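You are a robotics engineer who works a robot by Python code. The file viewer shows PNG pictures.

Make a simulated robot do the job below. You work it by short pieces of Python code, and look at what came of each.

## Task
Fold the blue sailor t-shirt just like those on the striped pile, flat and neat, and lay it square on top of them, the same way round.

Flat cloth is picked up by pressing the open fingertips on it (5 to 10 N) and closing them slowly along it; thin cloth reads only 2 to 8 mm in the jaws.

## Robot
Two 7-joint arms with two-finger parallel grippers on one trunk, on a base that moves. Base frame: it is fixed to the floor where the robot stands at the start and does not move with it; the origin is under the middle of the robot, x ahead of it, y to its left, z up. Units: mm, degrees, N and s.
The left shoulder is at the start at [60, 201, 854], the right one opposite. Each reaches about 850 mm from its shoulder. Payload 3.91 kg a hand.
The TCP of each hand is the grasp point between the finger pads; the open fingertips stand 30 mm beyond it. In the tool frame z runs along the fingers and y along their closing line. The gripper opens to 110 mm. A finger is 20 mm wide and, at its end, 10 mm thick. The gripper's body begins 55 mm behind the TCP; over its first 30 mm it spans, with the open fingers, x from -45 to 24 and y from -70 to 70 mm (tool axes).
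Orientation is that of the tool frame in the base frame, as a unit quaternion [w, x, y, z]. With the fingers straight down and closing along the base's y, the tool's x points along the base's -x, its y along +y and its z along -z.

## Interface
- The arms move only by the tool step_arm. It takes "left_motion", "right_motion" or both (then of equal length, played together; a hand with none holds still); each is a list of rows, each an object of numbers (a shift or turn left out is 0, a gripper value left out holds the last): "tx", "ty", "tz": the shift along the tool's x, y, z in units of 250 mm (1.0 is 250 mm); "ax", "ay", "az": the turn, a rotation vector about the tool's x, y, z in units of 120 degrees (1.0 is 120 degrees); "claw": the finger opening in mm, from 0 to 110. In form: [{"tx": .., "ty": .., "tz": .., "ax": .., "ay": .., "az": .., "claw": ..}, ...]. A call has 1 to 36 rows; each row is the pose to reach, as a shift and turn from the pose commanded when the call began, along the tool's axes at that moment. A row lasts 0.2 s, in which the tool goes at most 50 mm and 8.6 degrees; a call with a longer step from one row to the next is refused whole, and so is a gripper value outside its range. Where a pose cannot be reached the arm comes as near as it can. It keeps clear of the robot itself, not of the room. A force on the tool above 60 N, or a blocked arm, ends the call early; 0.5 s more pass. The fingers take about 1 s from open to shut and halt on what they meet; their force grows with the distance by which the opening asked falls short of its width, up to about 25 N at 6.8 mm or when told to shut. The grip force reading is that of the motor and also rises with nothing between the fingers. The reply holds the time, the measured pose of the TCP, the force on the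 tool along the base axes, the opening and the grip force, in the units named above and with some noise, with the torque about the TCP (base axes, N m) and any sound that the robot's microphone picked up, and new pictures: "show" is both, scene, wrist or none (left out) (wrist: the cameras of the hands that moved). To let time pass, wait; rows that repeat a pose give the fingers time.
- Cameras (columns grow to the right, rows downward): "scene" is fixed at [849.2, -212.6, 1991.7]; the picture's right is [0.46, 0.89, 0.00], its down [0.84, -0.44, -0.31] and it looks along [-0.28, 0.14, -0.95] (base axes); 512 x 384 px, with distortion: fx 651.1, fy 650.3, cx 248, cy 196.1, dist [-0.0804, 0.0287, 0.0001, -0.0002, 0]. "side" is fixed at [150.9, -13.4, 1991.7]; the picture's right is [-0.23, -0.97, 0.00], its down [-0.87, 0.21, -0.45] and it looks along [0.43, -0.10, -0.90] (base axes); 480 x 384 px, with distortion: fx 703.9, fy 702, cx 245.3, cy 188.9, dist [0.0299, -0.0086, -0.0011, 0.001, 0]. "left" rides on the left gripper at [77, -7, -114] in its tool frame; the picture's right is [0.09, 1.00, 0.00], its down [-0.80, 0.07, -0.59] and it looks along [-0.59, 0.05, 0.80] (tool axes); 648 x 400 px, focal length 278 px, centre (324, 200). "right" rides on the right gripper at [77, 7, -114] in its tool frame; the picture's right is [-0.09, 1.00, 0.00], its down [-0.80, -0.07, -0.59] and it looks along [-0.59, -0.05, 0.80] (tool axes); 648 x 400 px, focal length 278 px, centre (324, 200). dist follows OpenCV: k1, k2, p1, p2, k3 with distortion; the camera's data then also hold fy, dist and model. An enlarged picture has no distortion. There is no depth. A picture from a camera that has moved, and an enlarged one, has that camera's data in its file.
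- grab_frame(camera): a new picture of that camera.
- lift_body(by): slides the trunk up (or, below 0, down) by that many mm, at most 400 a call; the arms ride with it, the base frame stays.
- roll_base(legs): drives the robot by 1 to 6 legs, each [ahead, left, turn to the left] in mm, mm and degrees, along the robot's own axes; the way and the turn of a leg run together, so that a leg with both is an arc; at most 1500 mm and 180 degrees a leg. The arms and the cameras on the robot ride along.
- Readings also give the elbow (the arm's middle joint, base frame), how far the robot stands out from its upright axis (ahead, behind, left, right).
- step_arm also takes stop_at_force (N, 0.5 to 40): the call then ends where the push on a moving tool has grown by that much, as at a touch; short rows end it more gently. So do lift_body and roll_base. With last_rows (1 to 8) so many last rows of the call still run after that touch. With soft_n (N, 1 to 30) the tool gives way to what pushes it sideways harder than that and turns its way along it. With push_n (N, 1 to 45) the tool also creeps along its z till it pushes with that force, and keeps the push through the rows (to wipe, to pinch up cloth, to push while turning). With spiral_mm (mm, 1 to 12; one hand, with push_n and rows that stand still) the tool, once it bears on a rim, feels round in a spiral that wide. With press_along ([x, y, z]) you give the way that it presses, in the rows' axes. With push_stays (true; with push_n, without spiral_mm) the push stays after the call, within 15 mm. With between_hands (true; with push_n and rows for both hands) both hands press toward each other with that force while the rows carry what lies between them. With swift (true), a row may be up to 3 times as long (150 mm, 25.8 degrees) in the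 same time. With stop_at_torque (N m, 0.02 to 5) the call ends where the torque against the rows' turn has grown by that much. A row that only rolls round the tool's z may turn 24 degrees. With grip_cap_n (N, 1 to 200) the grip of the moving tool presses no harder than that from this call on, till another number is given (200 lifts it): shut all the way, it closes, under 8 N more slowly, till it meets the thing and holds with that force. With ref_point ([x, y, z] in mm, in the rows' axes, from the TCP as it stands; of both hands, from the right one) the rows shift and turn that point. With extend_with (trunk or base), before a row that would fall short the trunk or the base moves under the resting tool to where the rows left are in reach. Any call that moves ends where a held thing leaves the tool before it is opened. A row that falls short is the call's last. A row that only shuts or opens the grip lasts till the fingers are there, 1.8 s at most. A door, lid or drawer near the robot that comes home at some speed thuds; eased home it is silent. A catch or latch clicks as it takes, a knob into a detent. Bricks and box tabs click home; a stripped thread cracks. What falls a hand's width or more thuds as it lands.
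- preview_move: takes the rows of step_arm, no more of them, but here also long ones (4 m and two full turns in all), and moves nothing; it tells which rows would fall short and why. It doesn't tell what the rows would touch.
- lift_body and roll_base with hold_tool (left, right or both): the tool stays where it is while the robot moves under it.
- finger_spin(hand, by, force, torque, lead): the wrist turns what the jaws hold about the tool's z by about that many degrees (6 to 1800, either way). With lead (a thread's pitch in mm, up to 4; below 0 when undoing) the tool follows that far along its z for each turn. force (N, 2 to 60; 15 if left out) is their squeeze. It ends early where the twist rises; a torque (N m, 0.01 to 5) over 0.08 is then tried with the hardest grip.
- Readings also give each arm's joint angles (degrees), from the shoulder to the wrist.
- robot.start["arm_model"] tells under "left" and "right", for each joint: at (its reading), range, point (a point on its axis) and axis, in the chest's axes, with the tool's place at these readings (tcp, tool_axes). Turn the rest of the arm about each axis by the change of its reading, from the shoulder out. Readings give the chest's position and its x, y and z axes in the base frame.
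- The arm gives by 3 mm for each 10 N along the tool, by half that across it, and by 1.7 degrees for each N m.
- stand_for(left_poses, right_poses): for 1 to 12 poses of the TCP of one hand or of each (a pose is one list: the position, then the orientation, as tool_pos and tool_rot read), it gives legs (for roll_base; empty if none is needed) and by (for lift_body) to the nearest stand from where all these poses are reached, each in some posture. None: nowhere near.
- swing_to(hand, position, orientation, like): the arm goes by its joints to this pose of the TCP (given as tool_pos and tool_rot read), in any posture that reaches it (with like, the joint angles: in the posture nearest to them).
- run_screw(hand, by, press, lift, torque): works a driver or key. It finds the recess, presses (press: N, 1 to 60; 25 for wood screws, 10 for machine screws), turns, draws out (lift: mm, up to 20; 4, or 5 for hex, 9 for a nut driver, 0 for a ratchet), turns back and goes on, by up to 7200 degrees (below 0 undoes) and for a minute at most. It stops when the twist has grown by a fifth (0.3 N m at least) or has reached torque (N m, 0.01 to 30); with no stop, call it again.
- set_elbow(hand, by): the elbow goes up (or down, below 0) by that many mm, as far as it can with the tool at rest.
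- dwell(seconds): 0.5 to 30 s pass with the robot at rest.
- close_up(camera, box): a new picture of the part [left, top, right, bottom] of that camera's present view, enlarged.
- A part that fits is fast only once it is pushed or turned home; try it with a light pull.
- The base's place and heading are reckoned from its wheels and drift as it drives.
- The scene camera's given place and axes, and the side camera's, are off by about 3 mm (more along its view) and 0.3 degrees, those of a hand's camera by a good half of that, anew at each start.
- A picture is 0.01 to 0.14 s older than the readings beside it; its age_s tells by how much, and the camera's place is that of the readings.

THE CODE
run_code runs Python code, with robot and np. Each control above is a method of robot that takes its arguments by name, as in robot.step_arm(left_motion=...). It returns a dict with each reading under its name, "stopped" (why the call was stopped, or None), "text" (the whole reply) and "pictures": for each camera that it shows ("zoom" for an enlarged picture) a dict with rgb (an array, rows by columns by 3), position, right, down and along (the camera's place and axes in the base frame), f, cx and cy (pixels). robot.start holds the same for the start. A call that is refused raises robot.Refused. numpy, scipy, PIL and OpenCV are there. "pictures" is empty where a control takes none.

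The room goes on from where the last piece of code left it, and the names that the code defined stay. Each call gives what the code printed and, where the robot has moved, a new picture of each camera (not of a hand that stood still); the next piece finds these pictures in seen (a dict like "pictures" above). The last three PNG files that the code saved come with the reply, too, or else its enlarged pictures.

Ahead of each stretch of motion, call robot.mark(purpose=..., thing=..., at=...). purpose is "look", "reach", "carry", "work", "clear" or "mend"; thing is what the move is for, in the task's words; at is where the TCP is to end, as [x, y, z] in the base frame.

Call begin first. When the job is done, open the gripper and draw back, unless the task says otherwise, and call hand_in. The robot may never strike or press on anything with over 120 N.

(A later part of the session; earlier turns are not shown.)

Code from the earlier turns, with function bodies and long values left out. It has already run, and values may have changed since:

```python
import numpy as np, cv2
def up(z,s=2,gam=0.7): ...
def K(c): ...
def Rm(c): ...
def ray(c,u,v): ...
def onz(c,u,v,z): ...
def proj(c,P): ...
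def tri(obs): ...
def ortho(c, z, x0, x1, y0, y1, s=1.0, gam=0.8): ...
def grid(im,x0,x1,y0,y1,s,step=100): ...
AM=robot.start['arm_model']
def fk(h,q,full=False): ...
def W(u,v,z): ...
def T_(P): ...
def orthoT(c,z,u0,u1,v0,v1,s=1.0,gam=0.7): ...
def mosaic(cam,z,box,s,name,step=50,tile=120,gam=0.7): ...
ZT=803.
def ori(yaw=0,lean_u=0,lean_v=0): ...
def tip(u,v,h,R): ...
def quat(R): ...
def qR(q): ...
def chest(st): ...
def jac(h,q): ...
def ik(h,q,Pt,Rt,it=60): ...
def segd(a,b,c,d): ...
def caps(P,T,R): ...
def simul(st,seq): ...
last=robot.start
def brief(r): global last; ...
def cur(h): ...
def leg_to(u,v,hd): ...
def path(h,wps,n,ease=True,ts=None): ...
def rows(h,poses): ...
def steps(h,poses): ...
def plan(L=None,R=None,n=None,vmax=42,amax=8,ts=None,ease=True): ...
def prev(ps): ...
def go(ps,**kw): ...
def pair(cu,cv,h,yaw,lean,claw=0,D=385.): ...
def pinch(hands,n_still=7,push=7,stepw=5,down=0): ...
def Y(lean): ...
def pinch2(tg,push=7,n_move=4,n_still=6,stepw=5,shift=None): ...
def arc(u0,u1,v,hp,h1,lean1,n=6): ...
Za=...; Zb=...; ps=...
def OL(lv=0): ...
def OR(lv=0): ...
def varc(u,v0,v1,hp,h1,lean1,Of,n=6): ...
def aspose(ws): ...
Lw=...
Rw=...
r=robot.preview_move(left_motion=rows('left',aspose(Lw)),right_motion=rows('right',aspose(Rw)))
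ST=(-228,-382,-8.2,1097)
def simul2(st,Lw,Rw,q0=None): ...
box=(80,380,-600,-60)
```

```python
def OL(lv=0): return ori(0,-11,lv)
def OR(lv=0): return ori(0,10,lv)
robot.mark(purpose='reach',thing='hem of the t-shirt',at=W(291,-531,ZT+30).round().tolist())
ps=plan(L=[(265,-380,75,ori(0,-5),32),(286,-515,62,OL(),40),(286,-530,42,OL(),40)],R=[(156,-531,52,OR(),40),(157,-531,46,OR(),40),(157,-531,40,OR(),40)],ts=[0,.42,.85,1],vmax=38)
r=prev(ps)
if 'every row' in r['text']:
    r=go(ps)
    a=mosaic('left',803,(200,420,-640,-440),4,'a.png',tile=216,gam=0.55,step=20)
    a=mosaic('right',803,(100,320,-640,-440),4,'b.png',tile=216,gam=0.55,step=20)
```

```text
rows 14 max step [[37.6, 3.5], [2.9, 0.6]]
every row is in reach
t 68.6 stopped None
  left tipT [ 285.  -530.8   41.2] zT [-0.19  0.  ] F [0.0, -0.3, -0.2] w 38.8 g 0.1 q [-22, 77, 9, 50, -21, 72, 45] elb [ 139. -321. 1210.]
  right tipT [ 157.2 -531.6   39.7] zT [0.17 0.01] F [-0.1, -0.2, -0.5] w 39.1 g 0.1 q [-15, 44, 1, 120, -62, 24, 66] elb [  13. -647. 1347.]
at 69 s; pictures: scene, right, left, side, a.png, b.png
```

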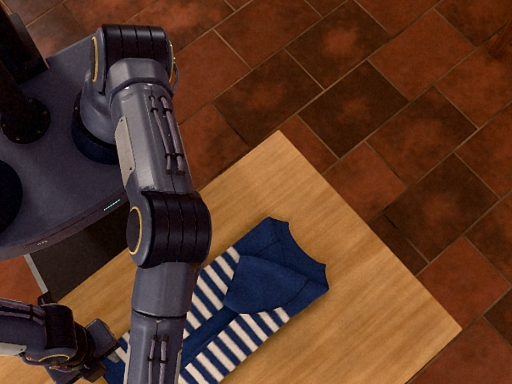

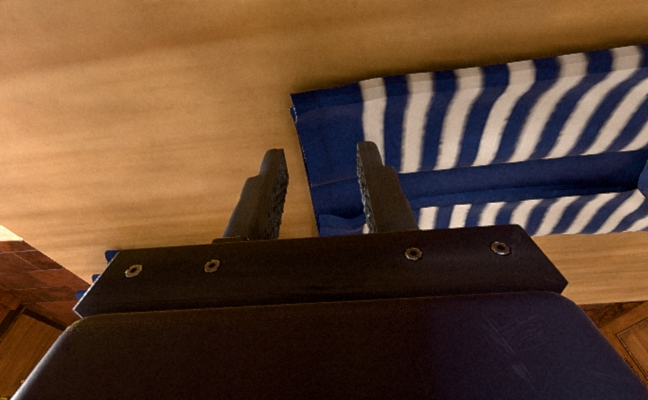

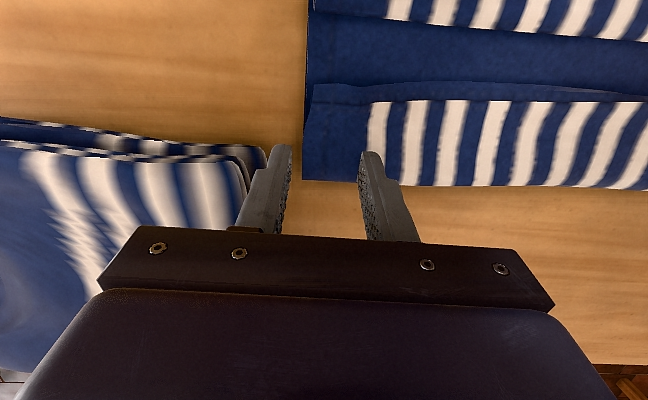

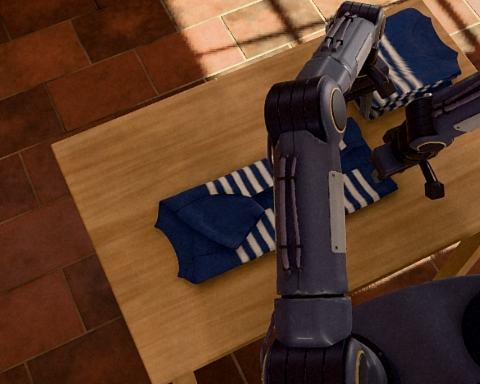

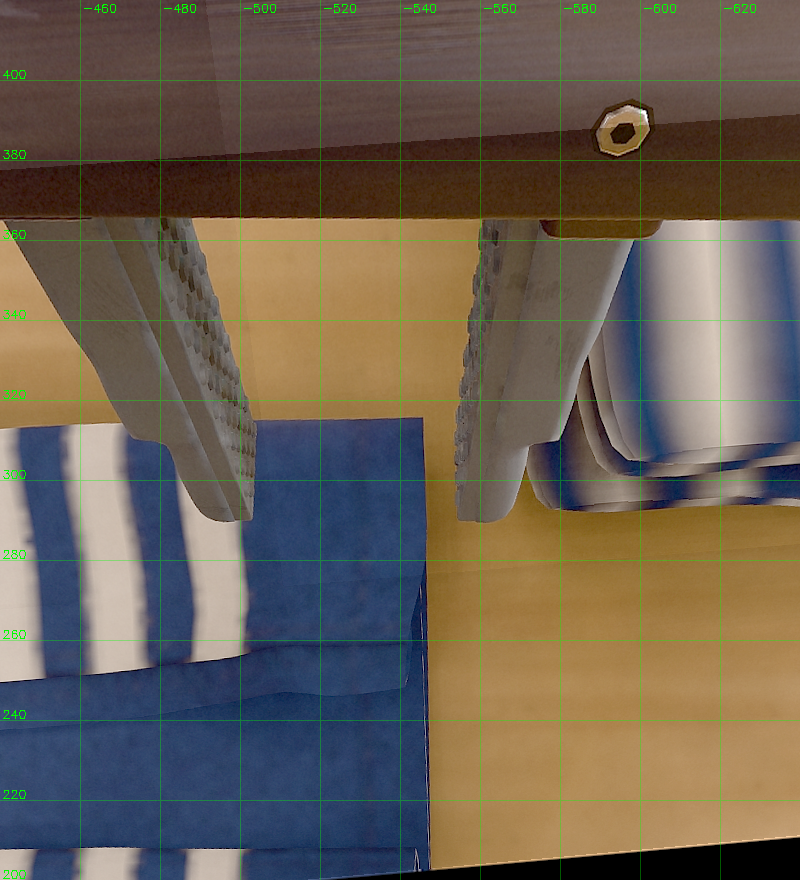

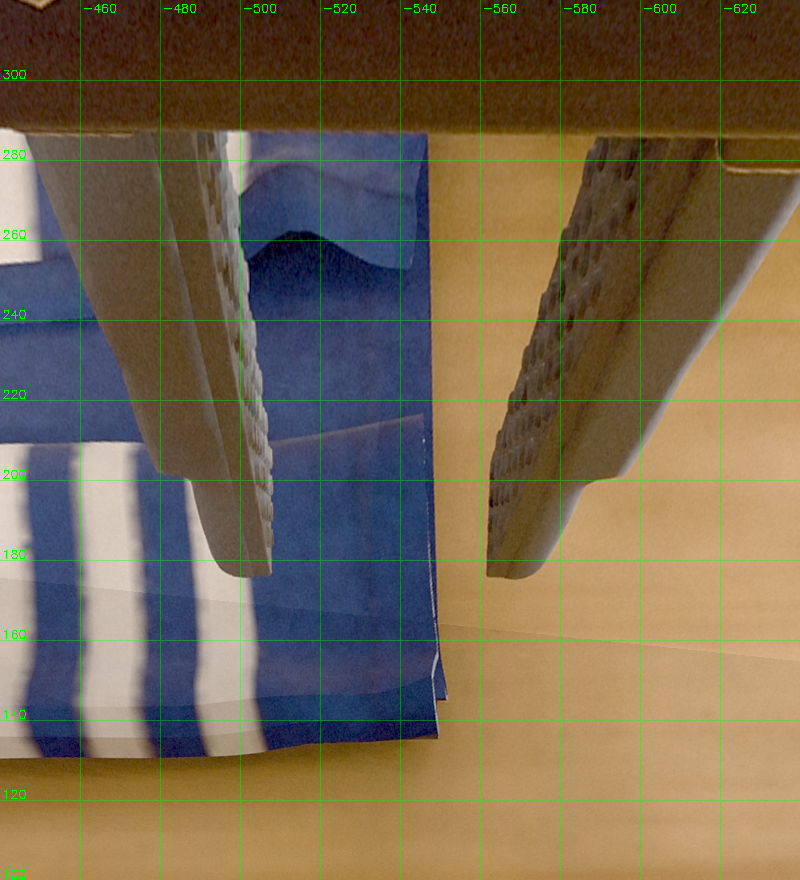

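```python
r=pinch2({'left':(286,-530.5,16,OL()),'right':(157,-533.5,16,OR())},n_still=7)
z=robot.close_up(camera='left',box=[250,60,430,220])['pictures']['zoom']; up(z,2,0.45).save('a.png')
z=robot.close_up(camera='right',box=[250,80,430,220])['pictures']['zoom']; up(z,2,0.45).save('b.png')
a=mosaic('scene',806,box,2.4,'c.png',tile=128,gam=0.55)
```

```text
t 80.0 stopped None
  left tipT [ 283.6 -529.9    2.7] zT [-0.2 -0. ] F [-0.9, 0.7, 7.3] w 3.7 g 24.9 q [-20, 81, 8, 50, -21, 69, 44] elb [ 146. -325. 1187.]
  right tipT [ 159.7 -532.3    2.3] zT [0.18 0.01] F [0.4, 1.3, 6.8] w 7.1 g 8.8 q [-19, 51, -7, 118, -70, 16, 73] elb [  37. -618. 1327.]
at 80 s; pictures: scene, right, left, side, a.png, b.png, c.png
```

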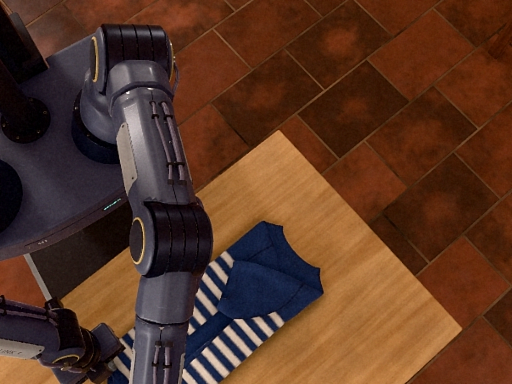

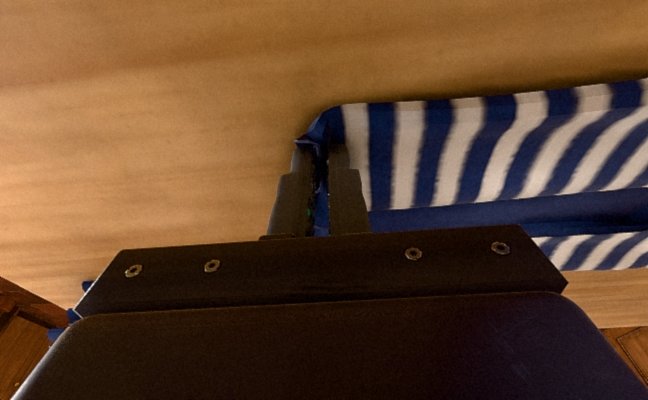

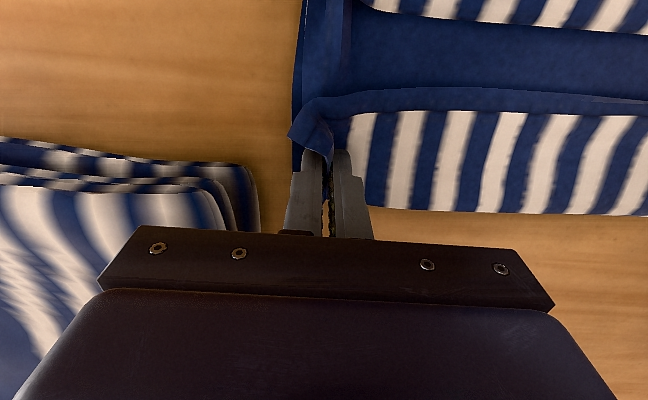

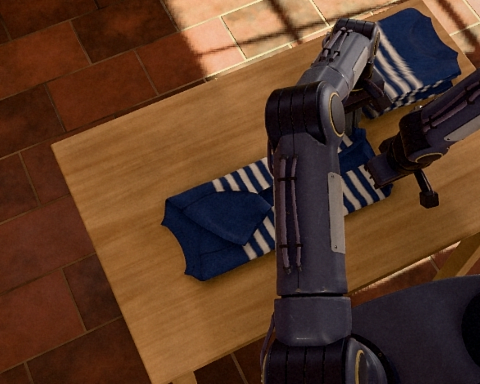

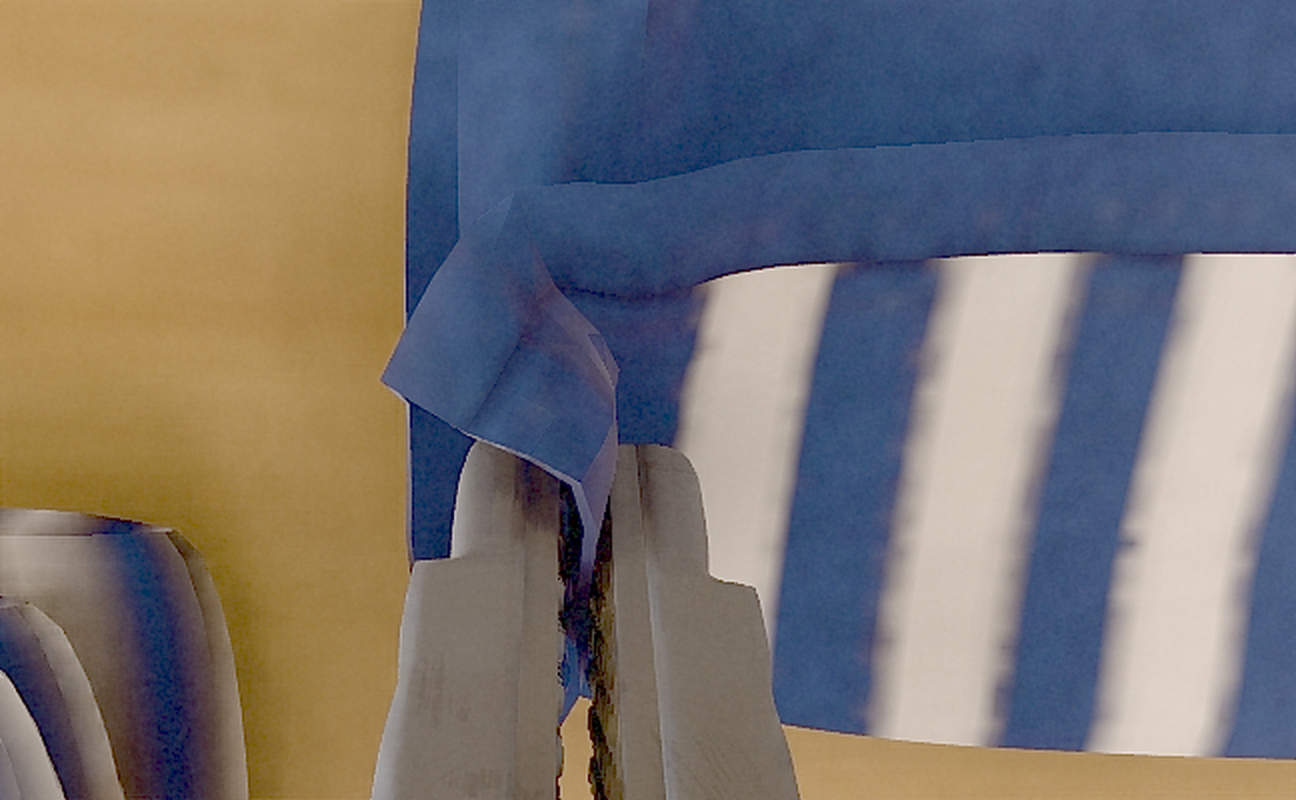

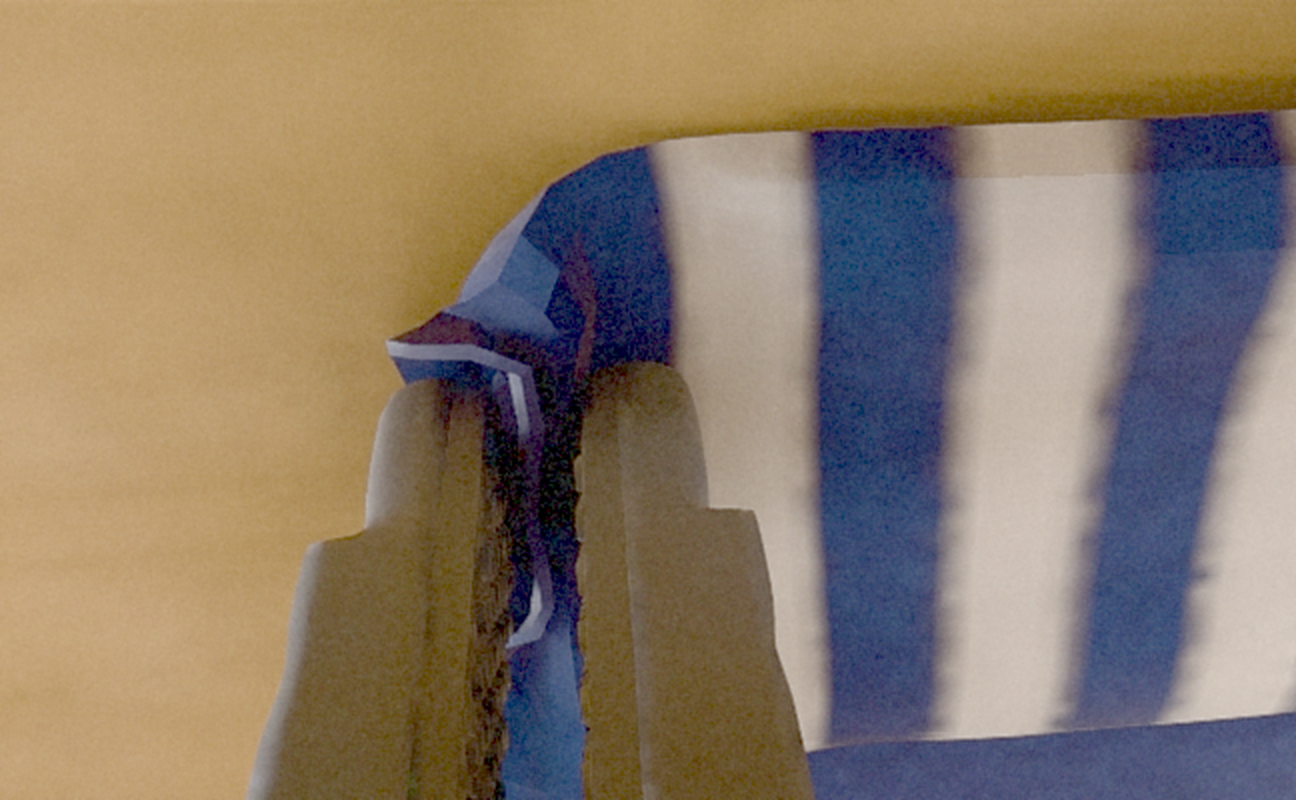

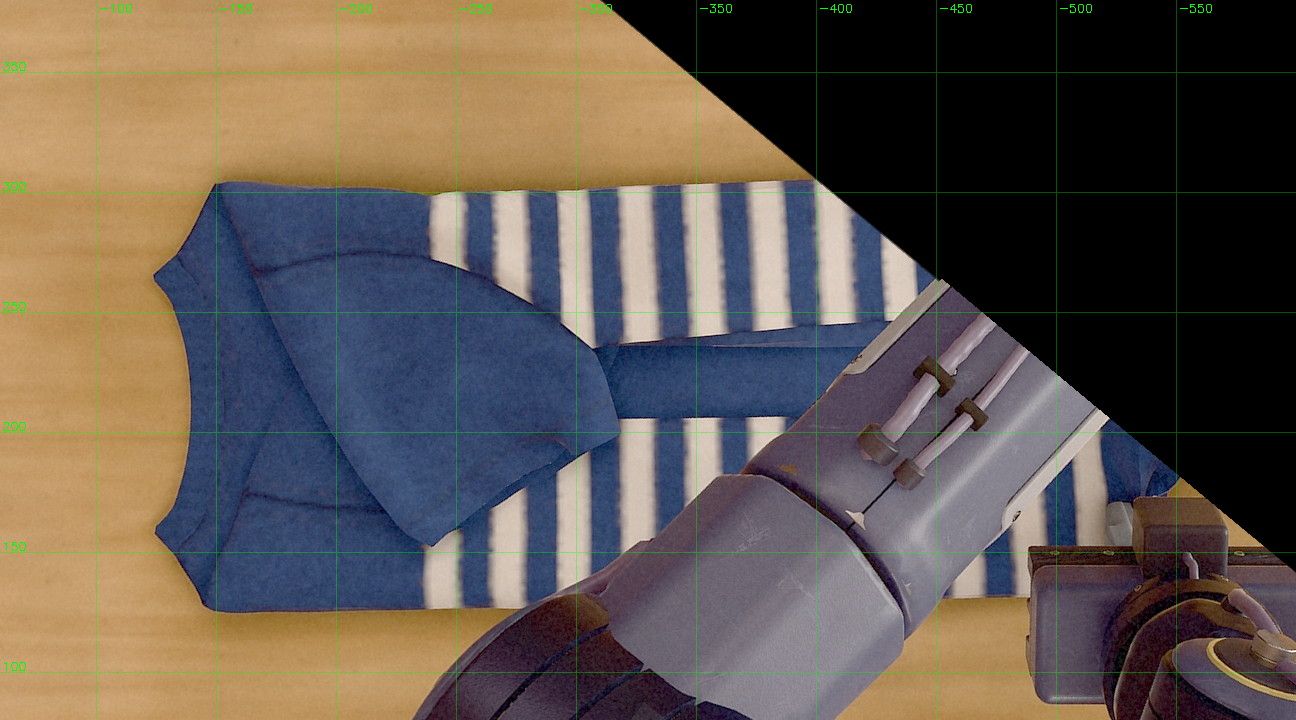

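```python
print(r['text'])
r=brief(robot.dwell(seconds=0.5))
a=mosaic('left',803,(140,360,-620,-440),5,'a.png',tile=160,gam=0.4,step=20)
z=robot.close_up(camera='side',box=[335,125,425,205])['pictures']['zoom']; up(z,2,0.4).save('b.png')
z=robot.close_up(camera='right',box=[270,95,380,240])['pictures']['zoom']; up(z,2,0.35).save('c.png')
```

```text
time: 80.0
left_tool_pos: [799.9, -370.7, 835.1]
left_tool_rot: [-0.098, -0.107, 0.989, -0.012]
left_wrist_force: [-0.9, 0.7, 7.3]
left_mean force: [-0.5, 0.73, 7.05]
left_torque: [0.09, -0.03, -0.03]
left_gripper_width: 3.7
left_grip_force: 24.9
left_joint angles: [-20.4, 80.9, 8.1, 49.9, -21.4, 68.8, 44.3]
left_elbow: [616.0, -201.0, 1187.0]
right_tool_pos: [668.4, -401.9, 834.8]
right_tool_rot: [0.089, -0.107, 0.99, 0.013]
right_wrist_force: [0.4, 1.3, 6.8]
right_mean force: [-0.31, 0.89, 6.46]
right_torque: [0.12, -0.03, 0.01]
right_gripper_width: 7.1
right_grip_force: 8.8
right_joint angles: [-19.0, 50.8, -6.6, 118.2, -69.6, 16.0, 73.2]
right_elbow: [572.0, -510.0, 1327.0]
left joints allow a turn about the tool's z of: [230.0, -140.0]
right joints allow a turn about the tool's z of: [230.0, -250.0]
trunk travel left (down, up): [-541.0, 49.0]
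robot x, y, heading: [248.9, -339.2, 4.0]
stands out: [640.0, 290.0, 290.0, 290.0]
chest position: [253.8, -337.8, 1097.1]
chest axes: [[0.9975, 0.0713, -0.0018], [-0.0713, 0.9975, 0.0001], [0.0018, 0.0, 1.0]]
t 80.5 stopped None
  left tipT [ 283.6 -529.9    2.7] zT [-0.2 -0. ] F [-1.0, 0.9, 7.3] w 3.7 g 24.9 q [-20, 81, 8, 50, -21, 69, 44] elb [ 146. -325. 1187.]
  right tipT [ 159.7 -532.3    2.3] zT [0.18 0.01] F [0.4, 1.5, 6.9] w 7.1 g 9.3 q [-19, 51, -7, 118, -70, 16, 73] elb [  37. -618. 1327.]
at 81 s; pictures: scene, side, a.png, b.png, c.png
```

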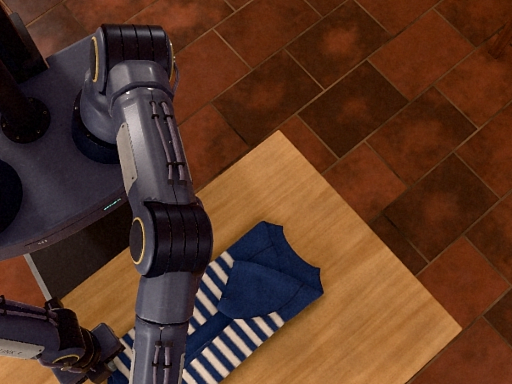

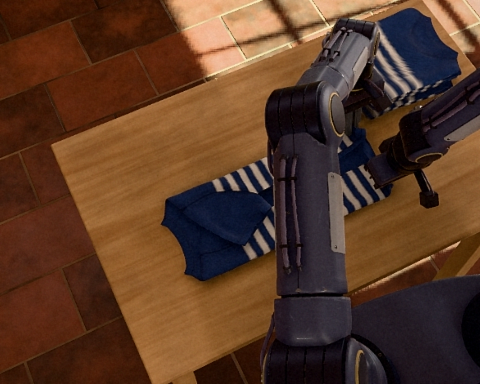

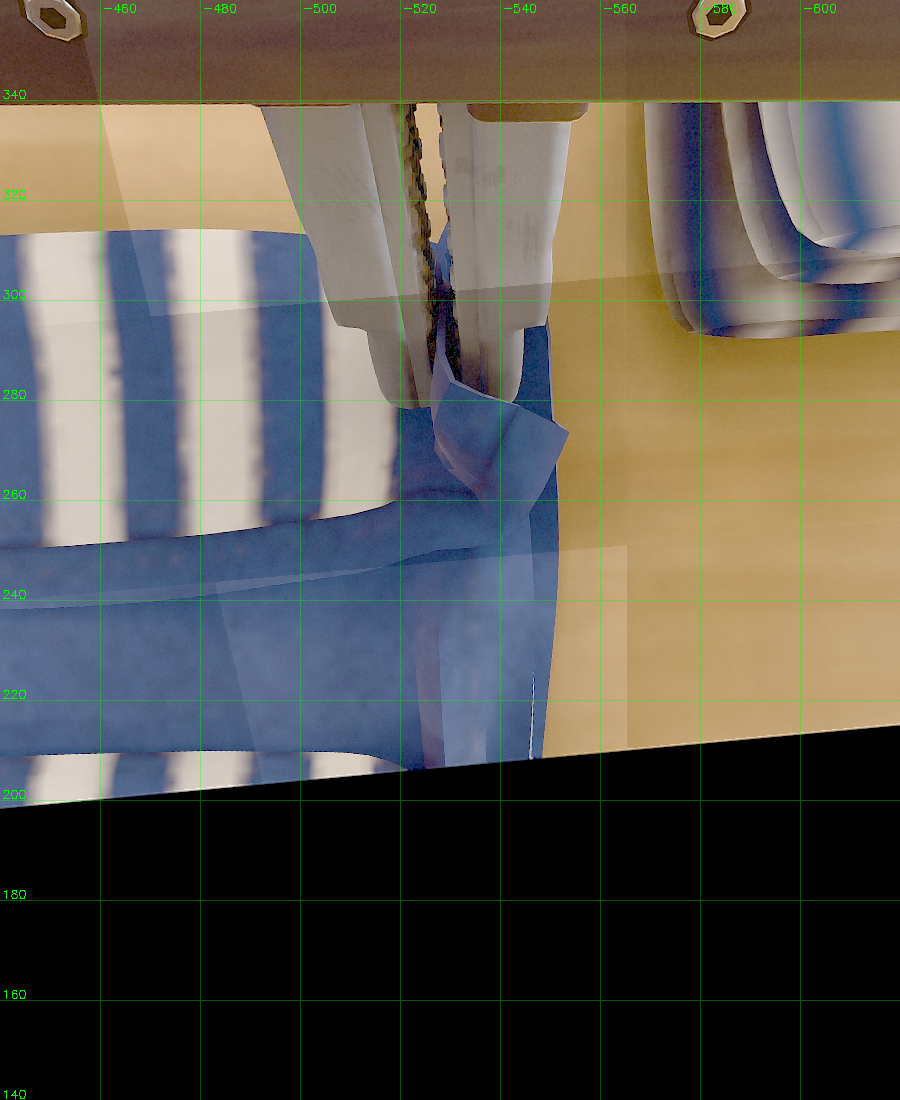

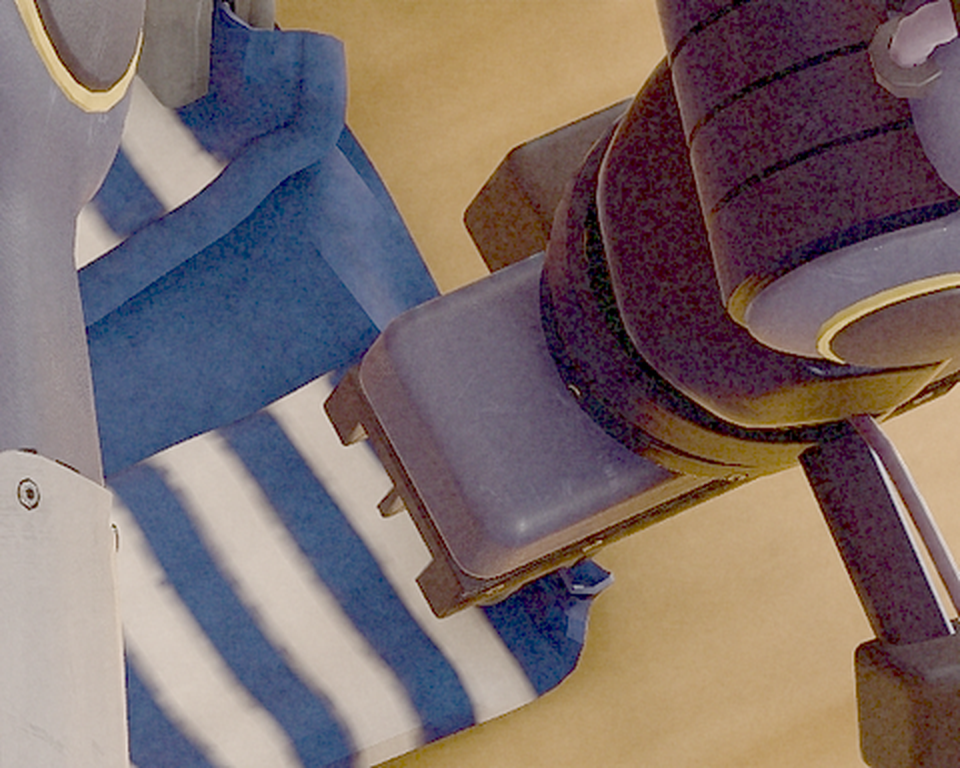

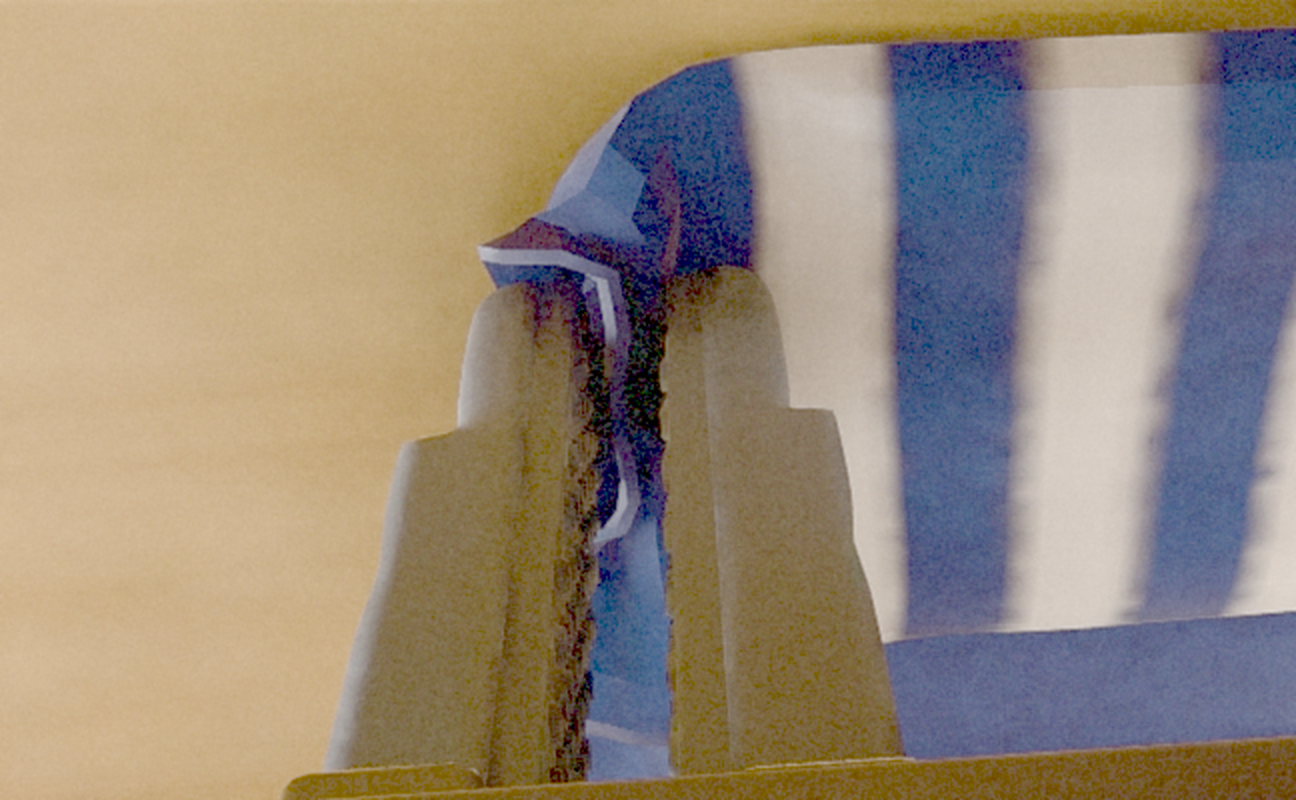

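```python
robot.mark(purpose='work',thing='lower half of the t-shirt',at=W(281,-166,ZT+52).round().tolist())
def varc2(u0,u1,v0,v1,hp,h1,lean1,Of,n=6):
    out=[]
    for i in range(1,n+1):
        a=np.pi*i/n; s=(1-np.cos(a))/2
        out.append((u0+(u1-u0)*s,v0+(v1-v0)*s,hp*np.sin(a)+h1*s,Of(lean1*min(1,i/(n-1))),0))
    return out
ps=plan(L=varc2(284,278,-530,-182,135,30,-34,OL),R=varc2(159.5,152,-532,-182,135,30,-34,OR),n=28)
r=prev(ps)
if 'every row' in r['text']:
    r=go(ps)
    a=mosaic('scene',812,(80,380,-420,-60),3.2,'a.png',tile=128,gam=0.5)
    z=robot.close_up(camera='left',box=[150,20,450,230])['pictures']['zoom']; up(z,2,0.45).save('b.png')
    z=robot.close_up(camera='right',box=[150,20,450,230])['pictures']['zoom']; up(z,2,0.45).save('c.png')
```

```text
rows 28 max step [[26.1, 2.3], [26.3, 2.3]]
every row is in reach
t 87.0 stopped None
  left tipT [ 278.1 -181.8   27.1] zT [-0.18 -0.56] F [-0.4, -0.5, 0.1] w 3.7 g 25.0 q [38, 53, 20, 81, -5, 59, -12] elb [  92.    4. 1230.]
  right tipT [ 153.  -181.8   24.8] zT [ 0.16 -0.56] F [0.0, 0.0, -0.1] w 4.7 g 24.9 q [-63, 103, 7, 27, -41, 97, 66] elb [ -17. -312. 1129.]
at 87 s; pictures: scene, right, left, side, a.png, b.png, c.png
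```

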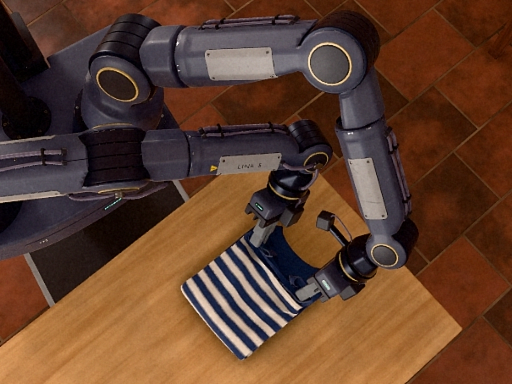

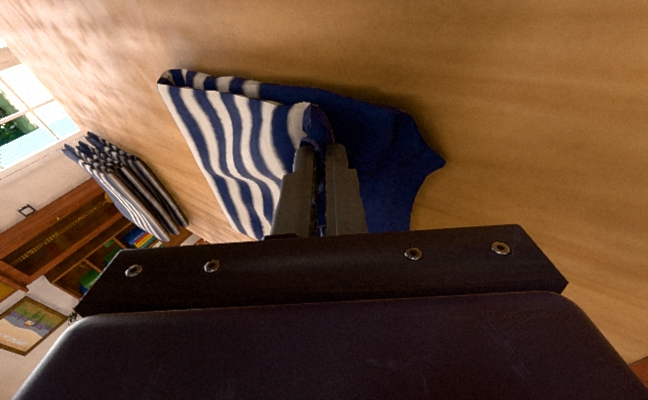

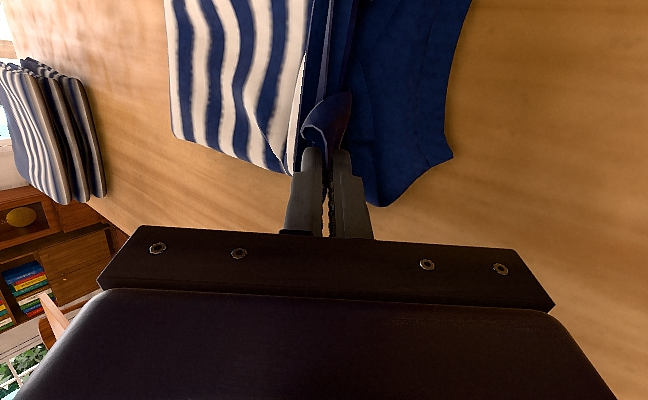

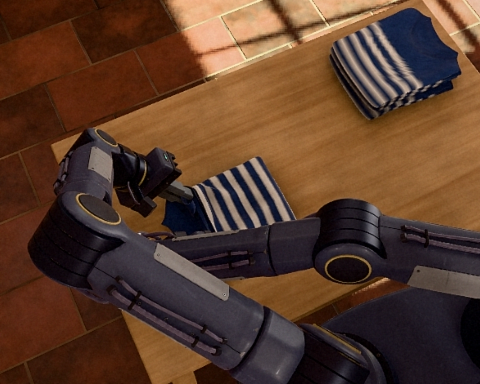

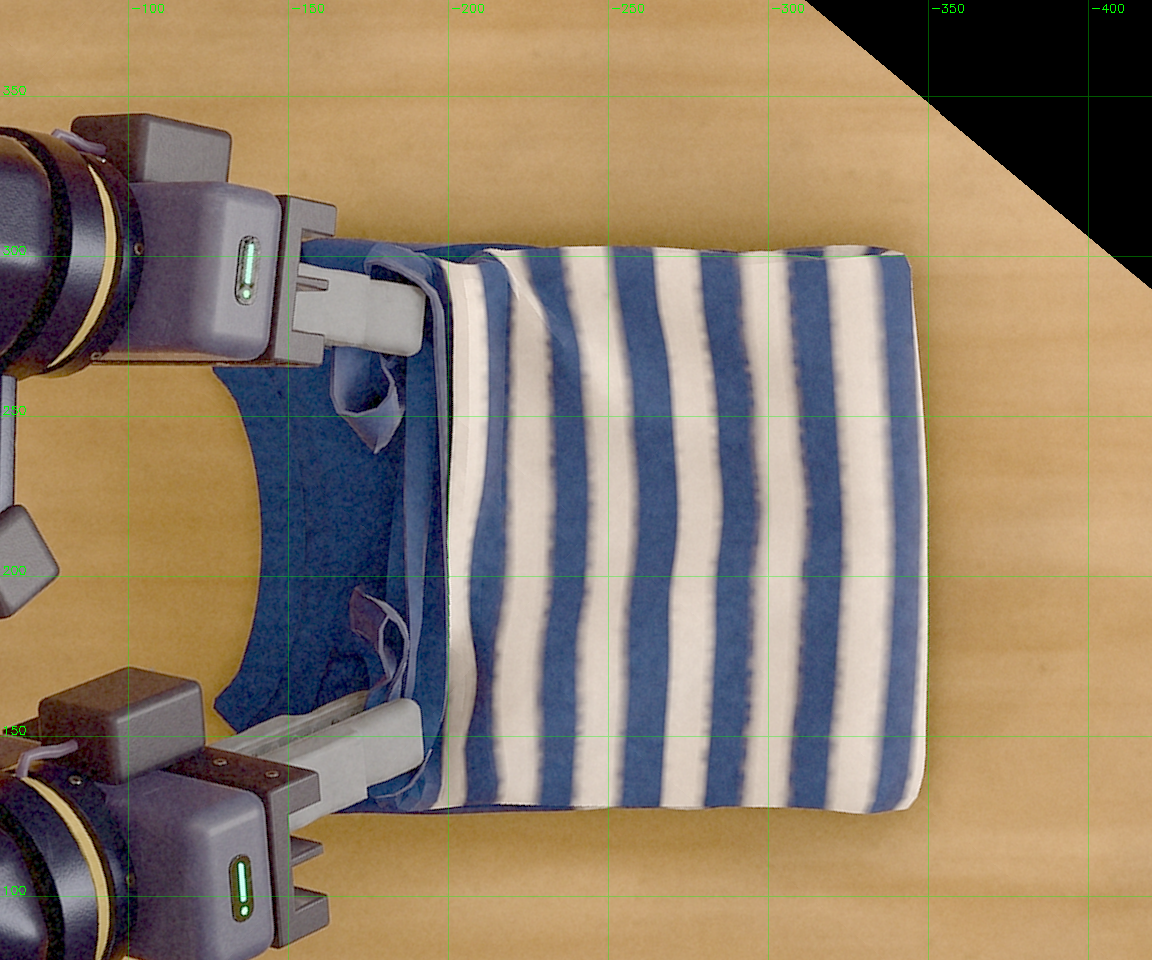

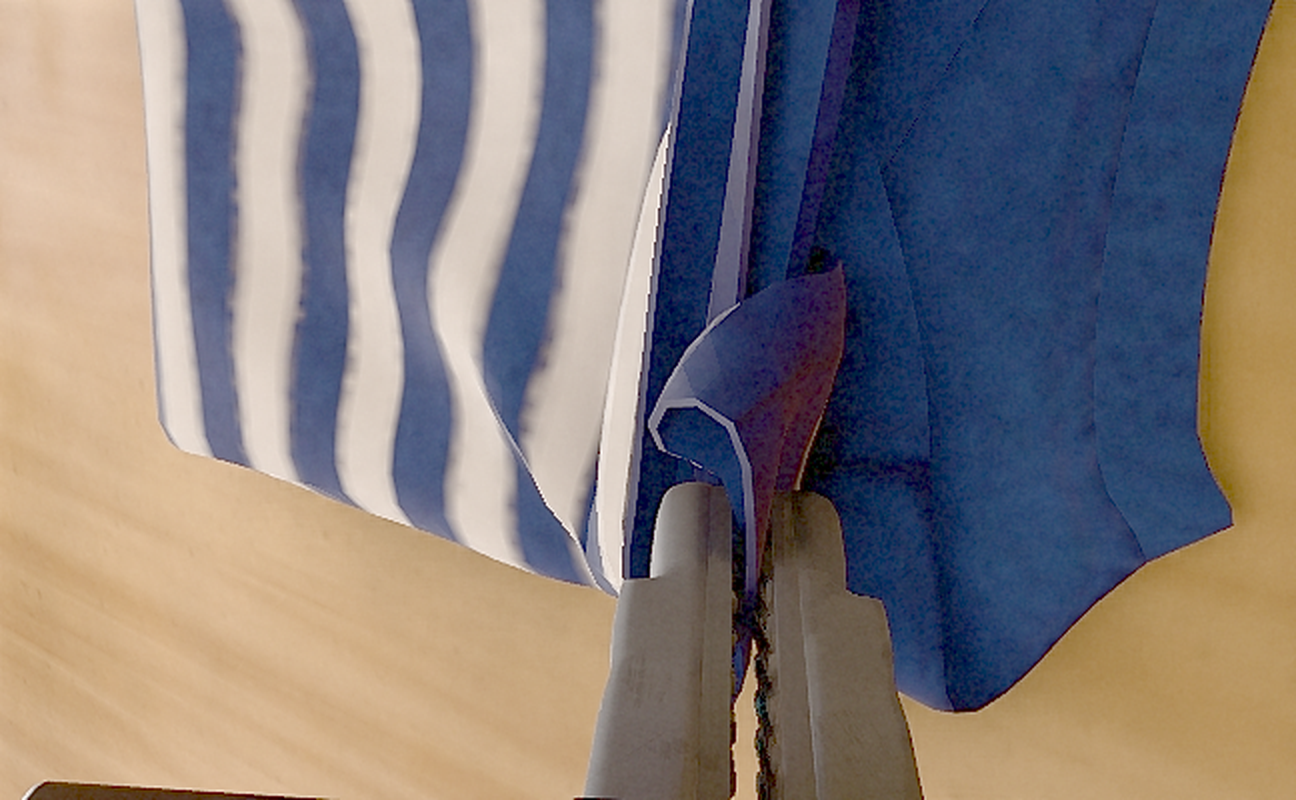

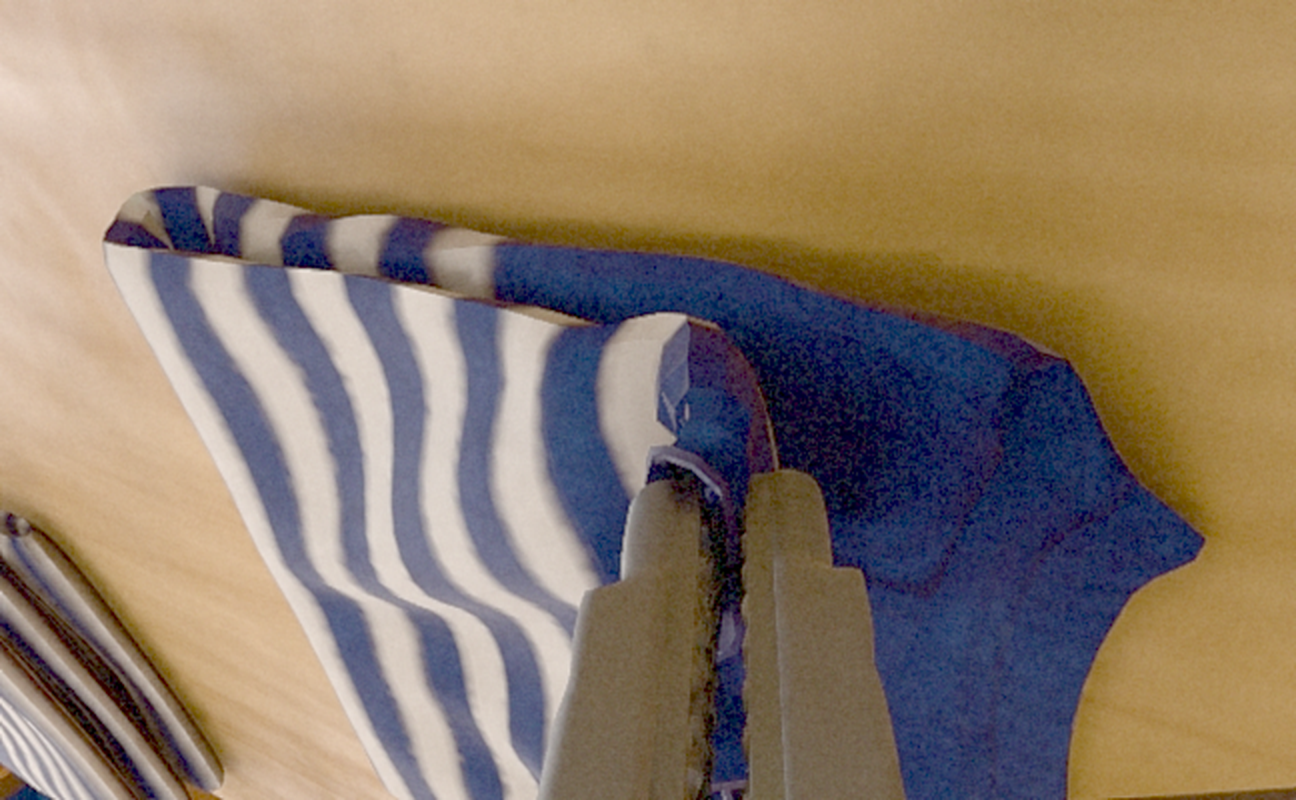

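```python
z=robot.close_up(camera='scene',box=[225,220,345,310])['pictures']['zoom']; up(z,2,0.4).save('a.png'); Za=z
z=robot.close_up(camera='side',box=[160,170,240,234])['pictures']['zoom']; up(z,2,0.4).save('b.png'); Zb=z
z=robot.close_up(camera='left',box=[250,0,410,190])['pictures']['zoom']; up(z,2,0.4).save('c.png'); Zc=z
```

```text
at 87 s; pictures: a.png, b.png, c.png
```

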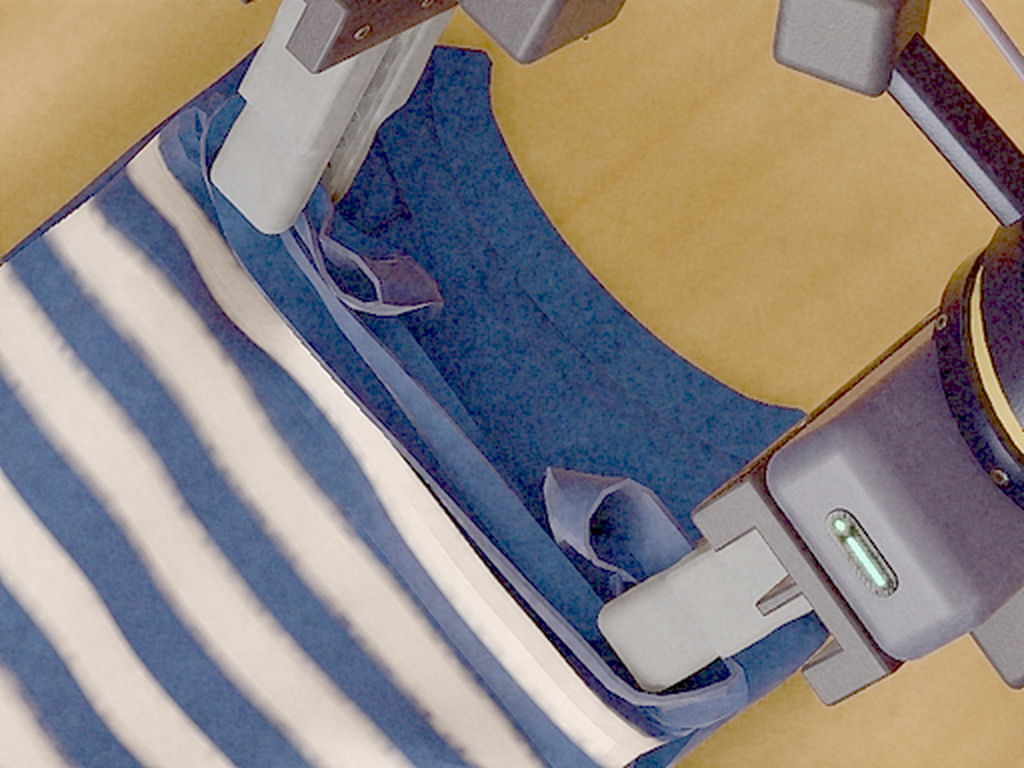

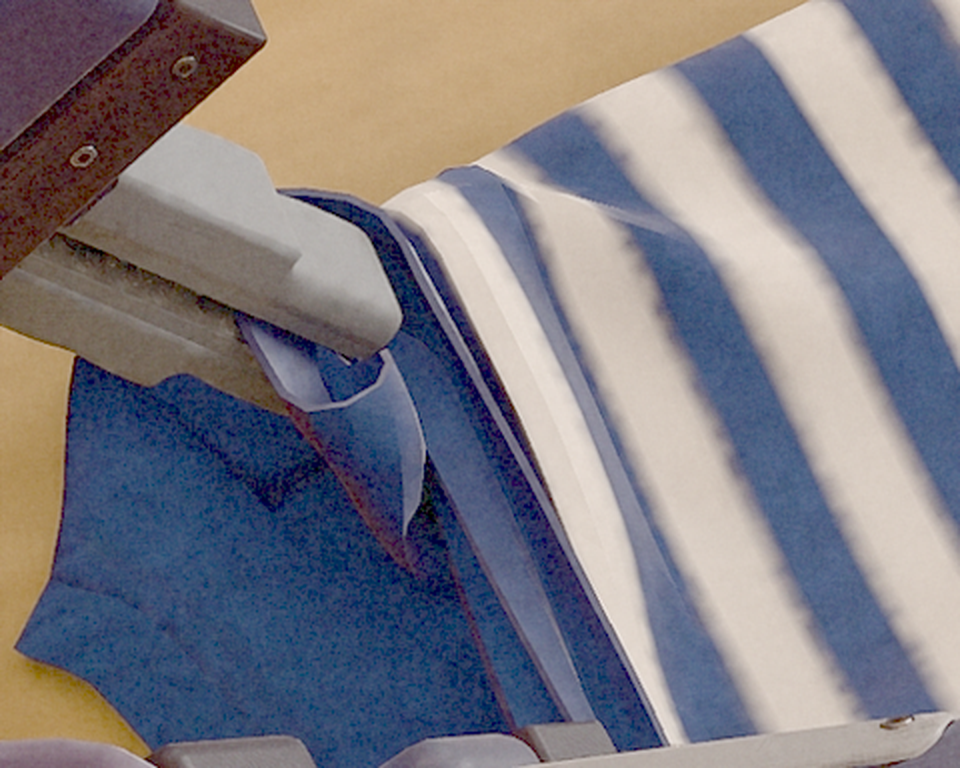

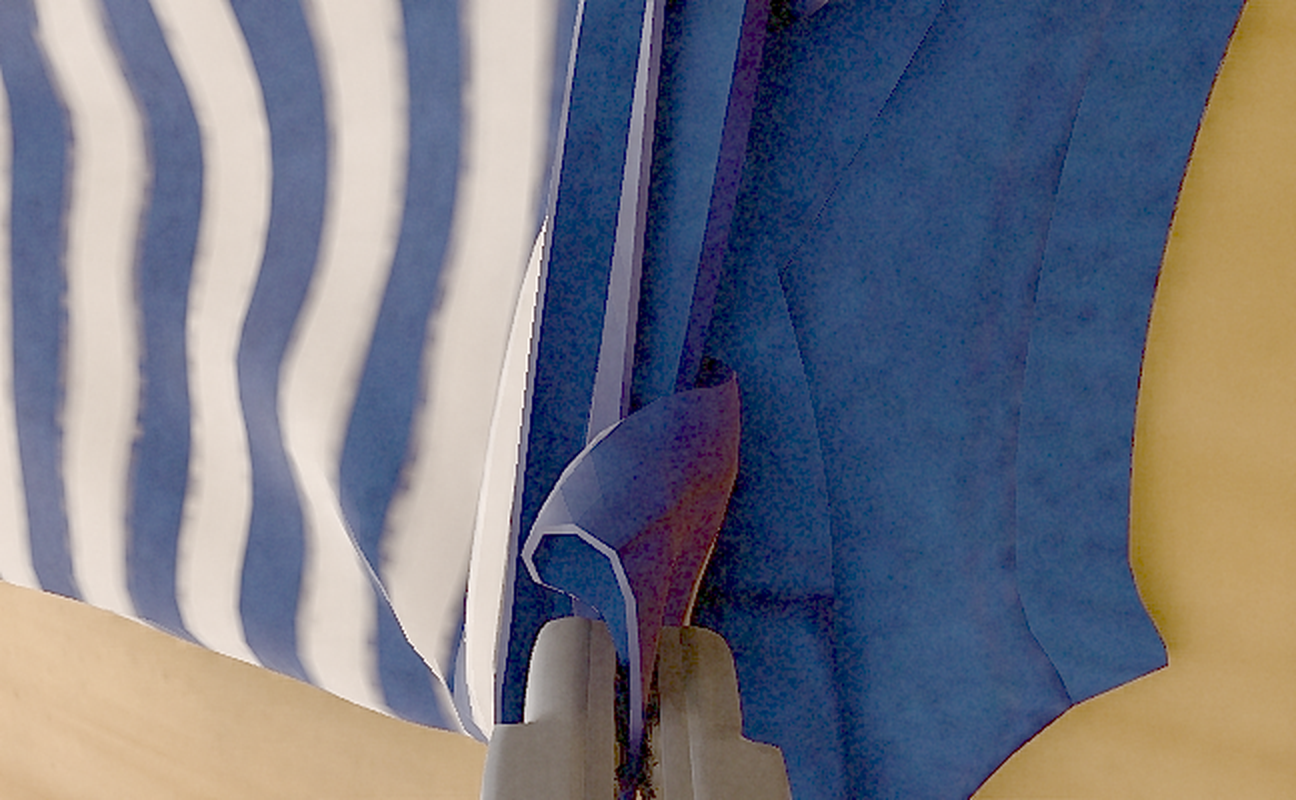

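```python
robot.mark(purpose='clear',thing='hem of the t-shirt',at=W(283,-125,ZT+95).round().tolist())
def rel(u,Of): return [(u,-180,28,Of(-34),18),(u,-178,29,Of(-33),20),(u,-150,33,Of(-26),22),(u,-132,66,Of(-16),30)]
ps=plan(L=rel(278,OL),R=rel(153,OR),ts=[0,.25,.4,.7,1],n=13,ease=False)
r=prev(ps)
if 'every row' in r['text']:
    r=go(ps)
    a=mosaic('scene',812,(80,380,-420,-60),3.2,'a.png',tile=128,gam=0.5)
    z=robot.close_up(camera='left',box=[130,0,430,210])['pictures']['zoom']; up(z,2,0.45).save('b.png')
    z=robot.close_up(camera='right',box=[130,20,430,230])['pictures']['zoom']; up(z,2,0.45).save('c.png')
```

```text
rows 13 max step [[12.4, 2.9], [12.4, 2.9]]
every row is in reach
t 90.4 stopped None
  left tipT [ 278.  -132.4   66.2] zT [-0.19 -0.27] F [-0.2, 0.0, -0.2] w 30.7 g 0.0 q [29, 44, 11, 83, -15, 62, -2] elb [  79.  -32. 1287.]
  right tipT [ 152.4 -133.    65.4] zT [ 0.17 -0.27] F [0.2, 0.4, -0.3] w 28.5 g 0.0 q [-60, 90, 14, 41, -40, 81, 71] elb [  -4. -341. 1199.]
at 90 s; pictures: scene, right, left, side, a.png, b.png, c.png
```

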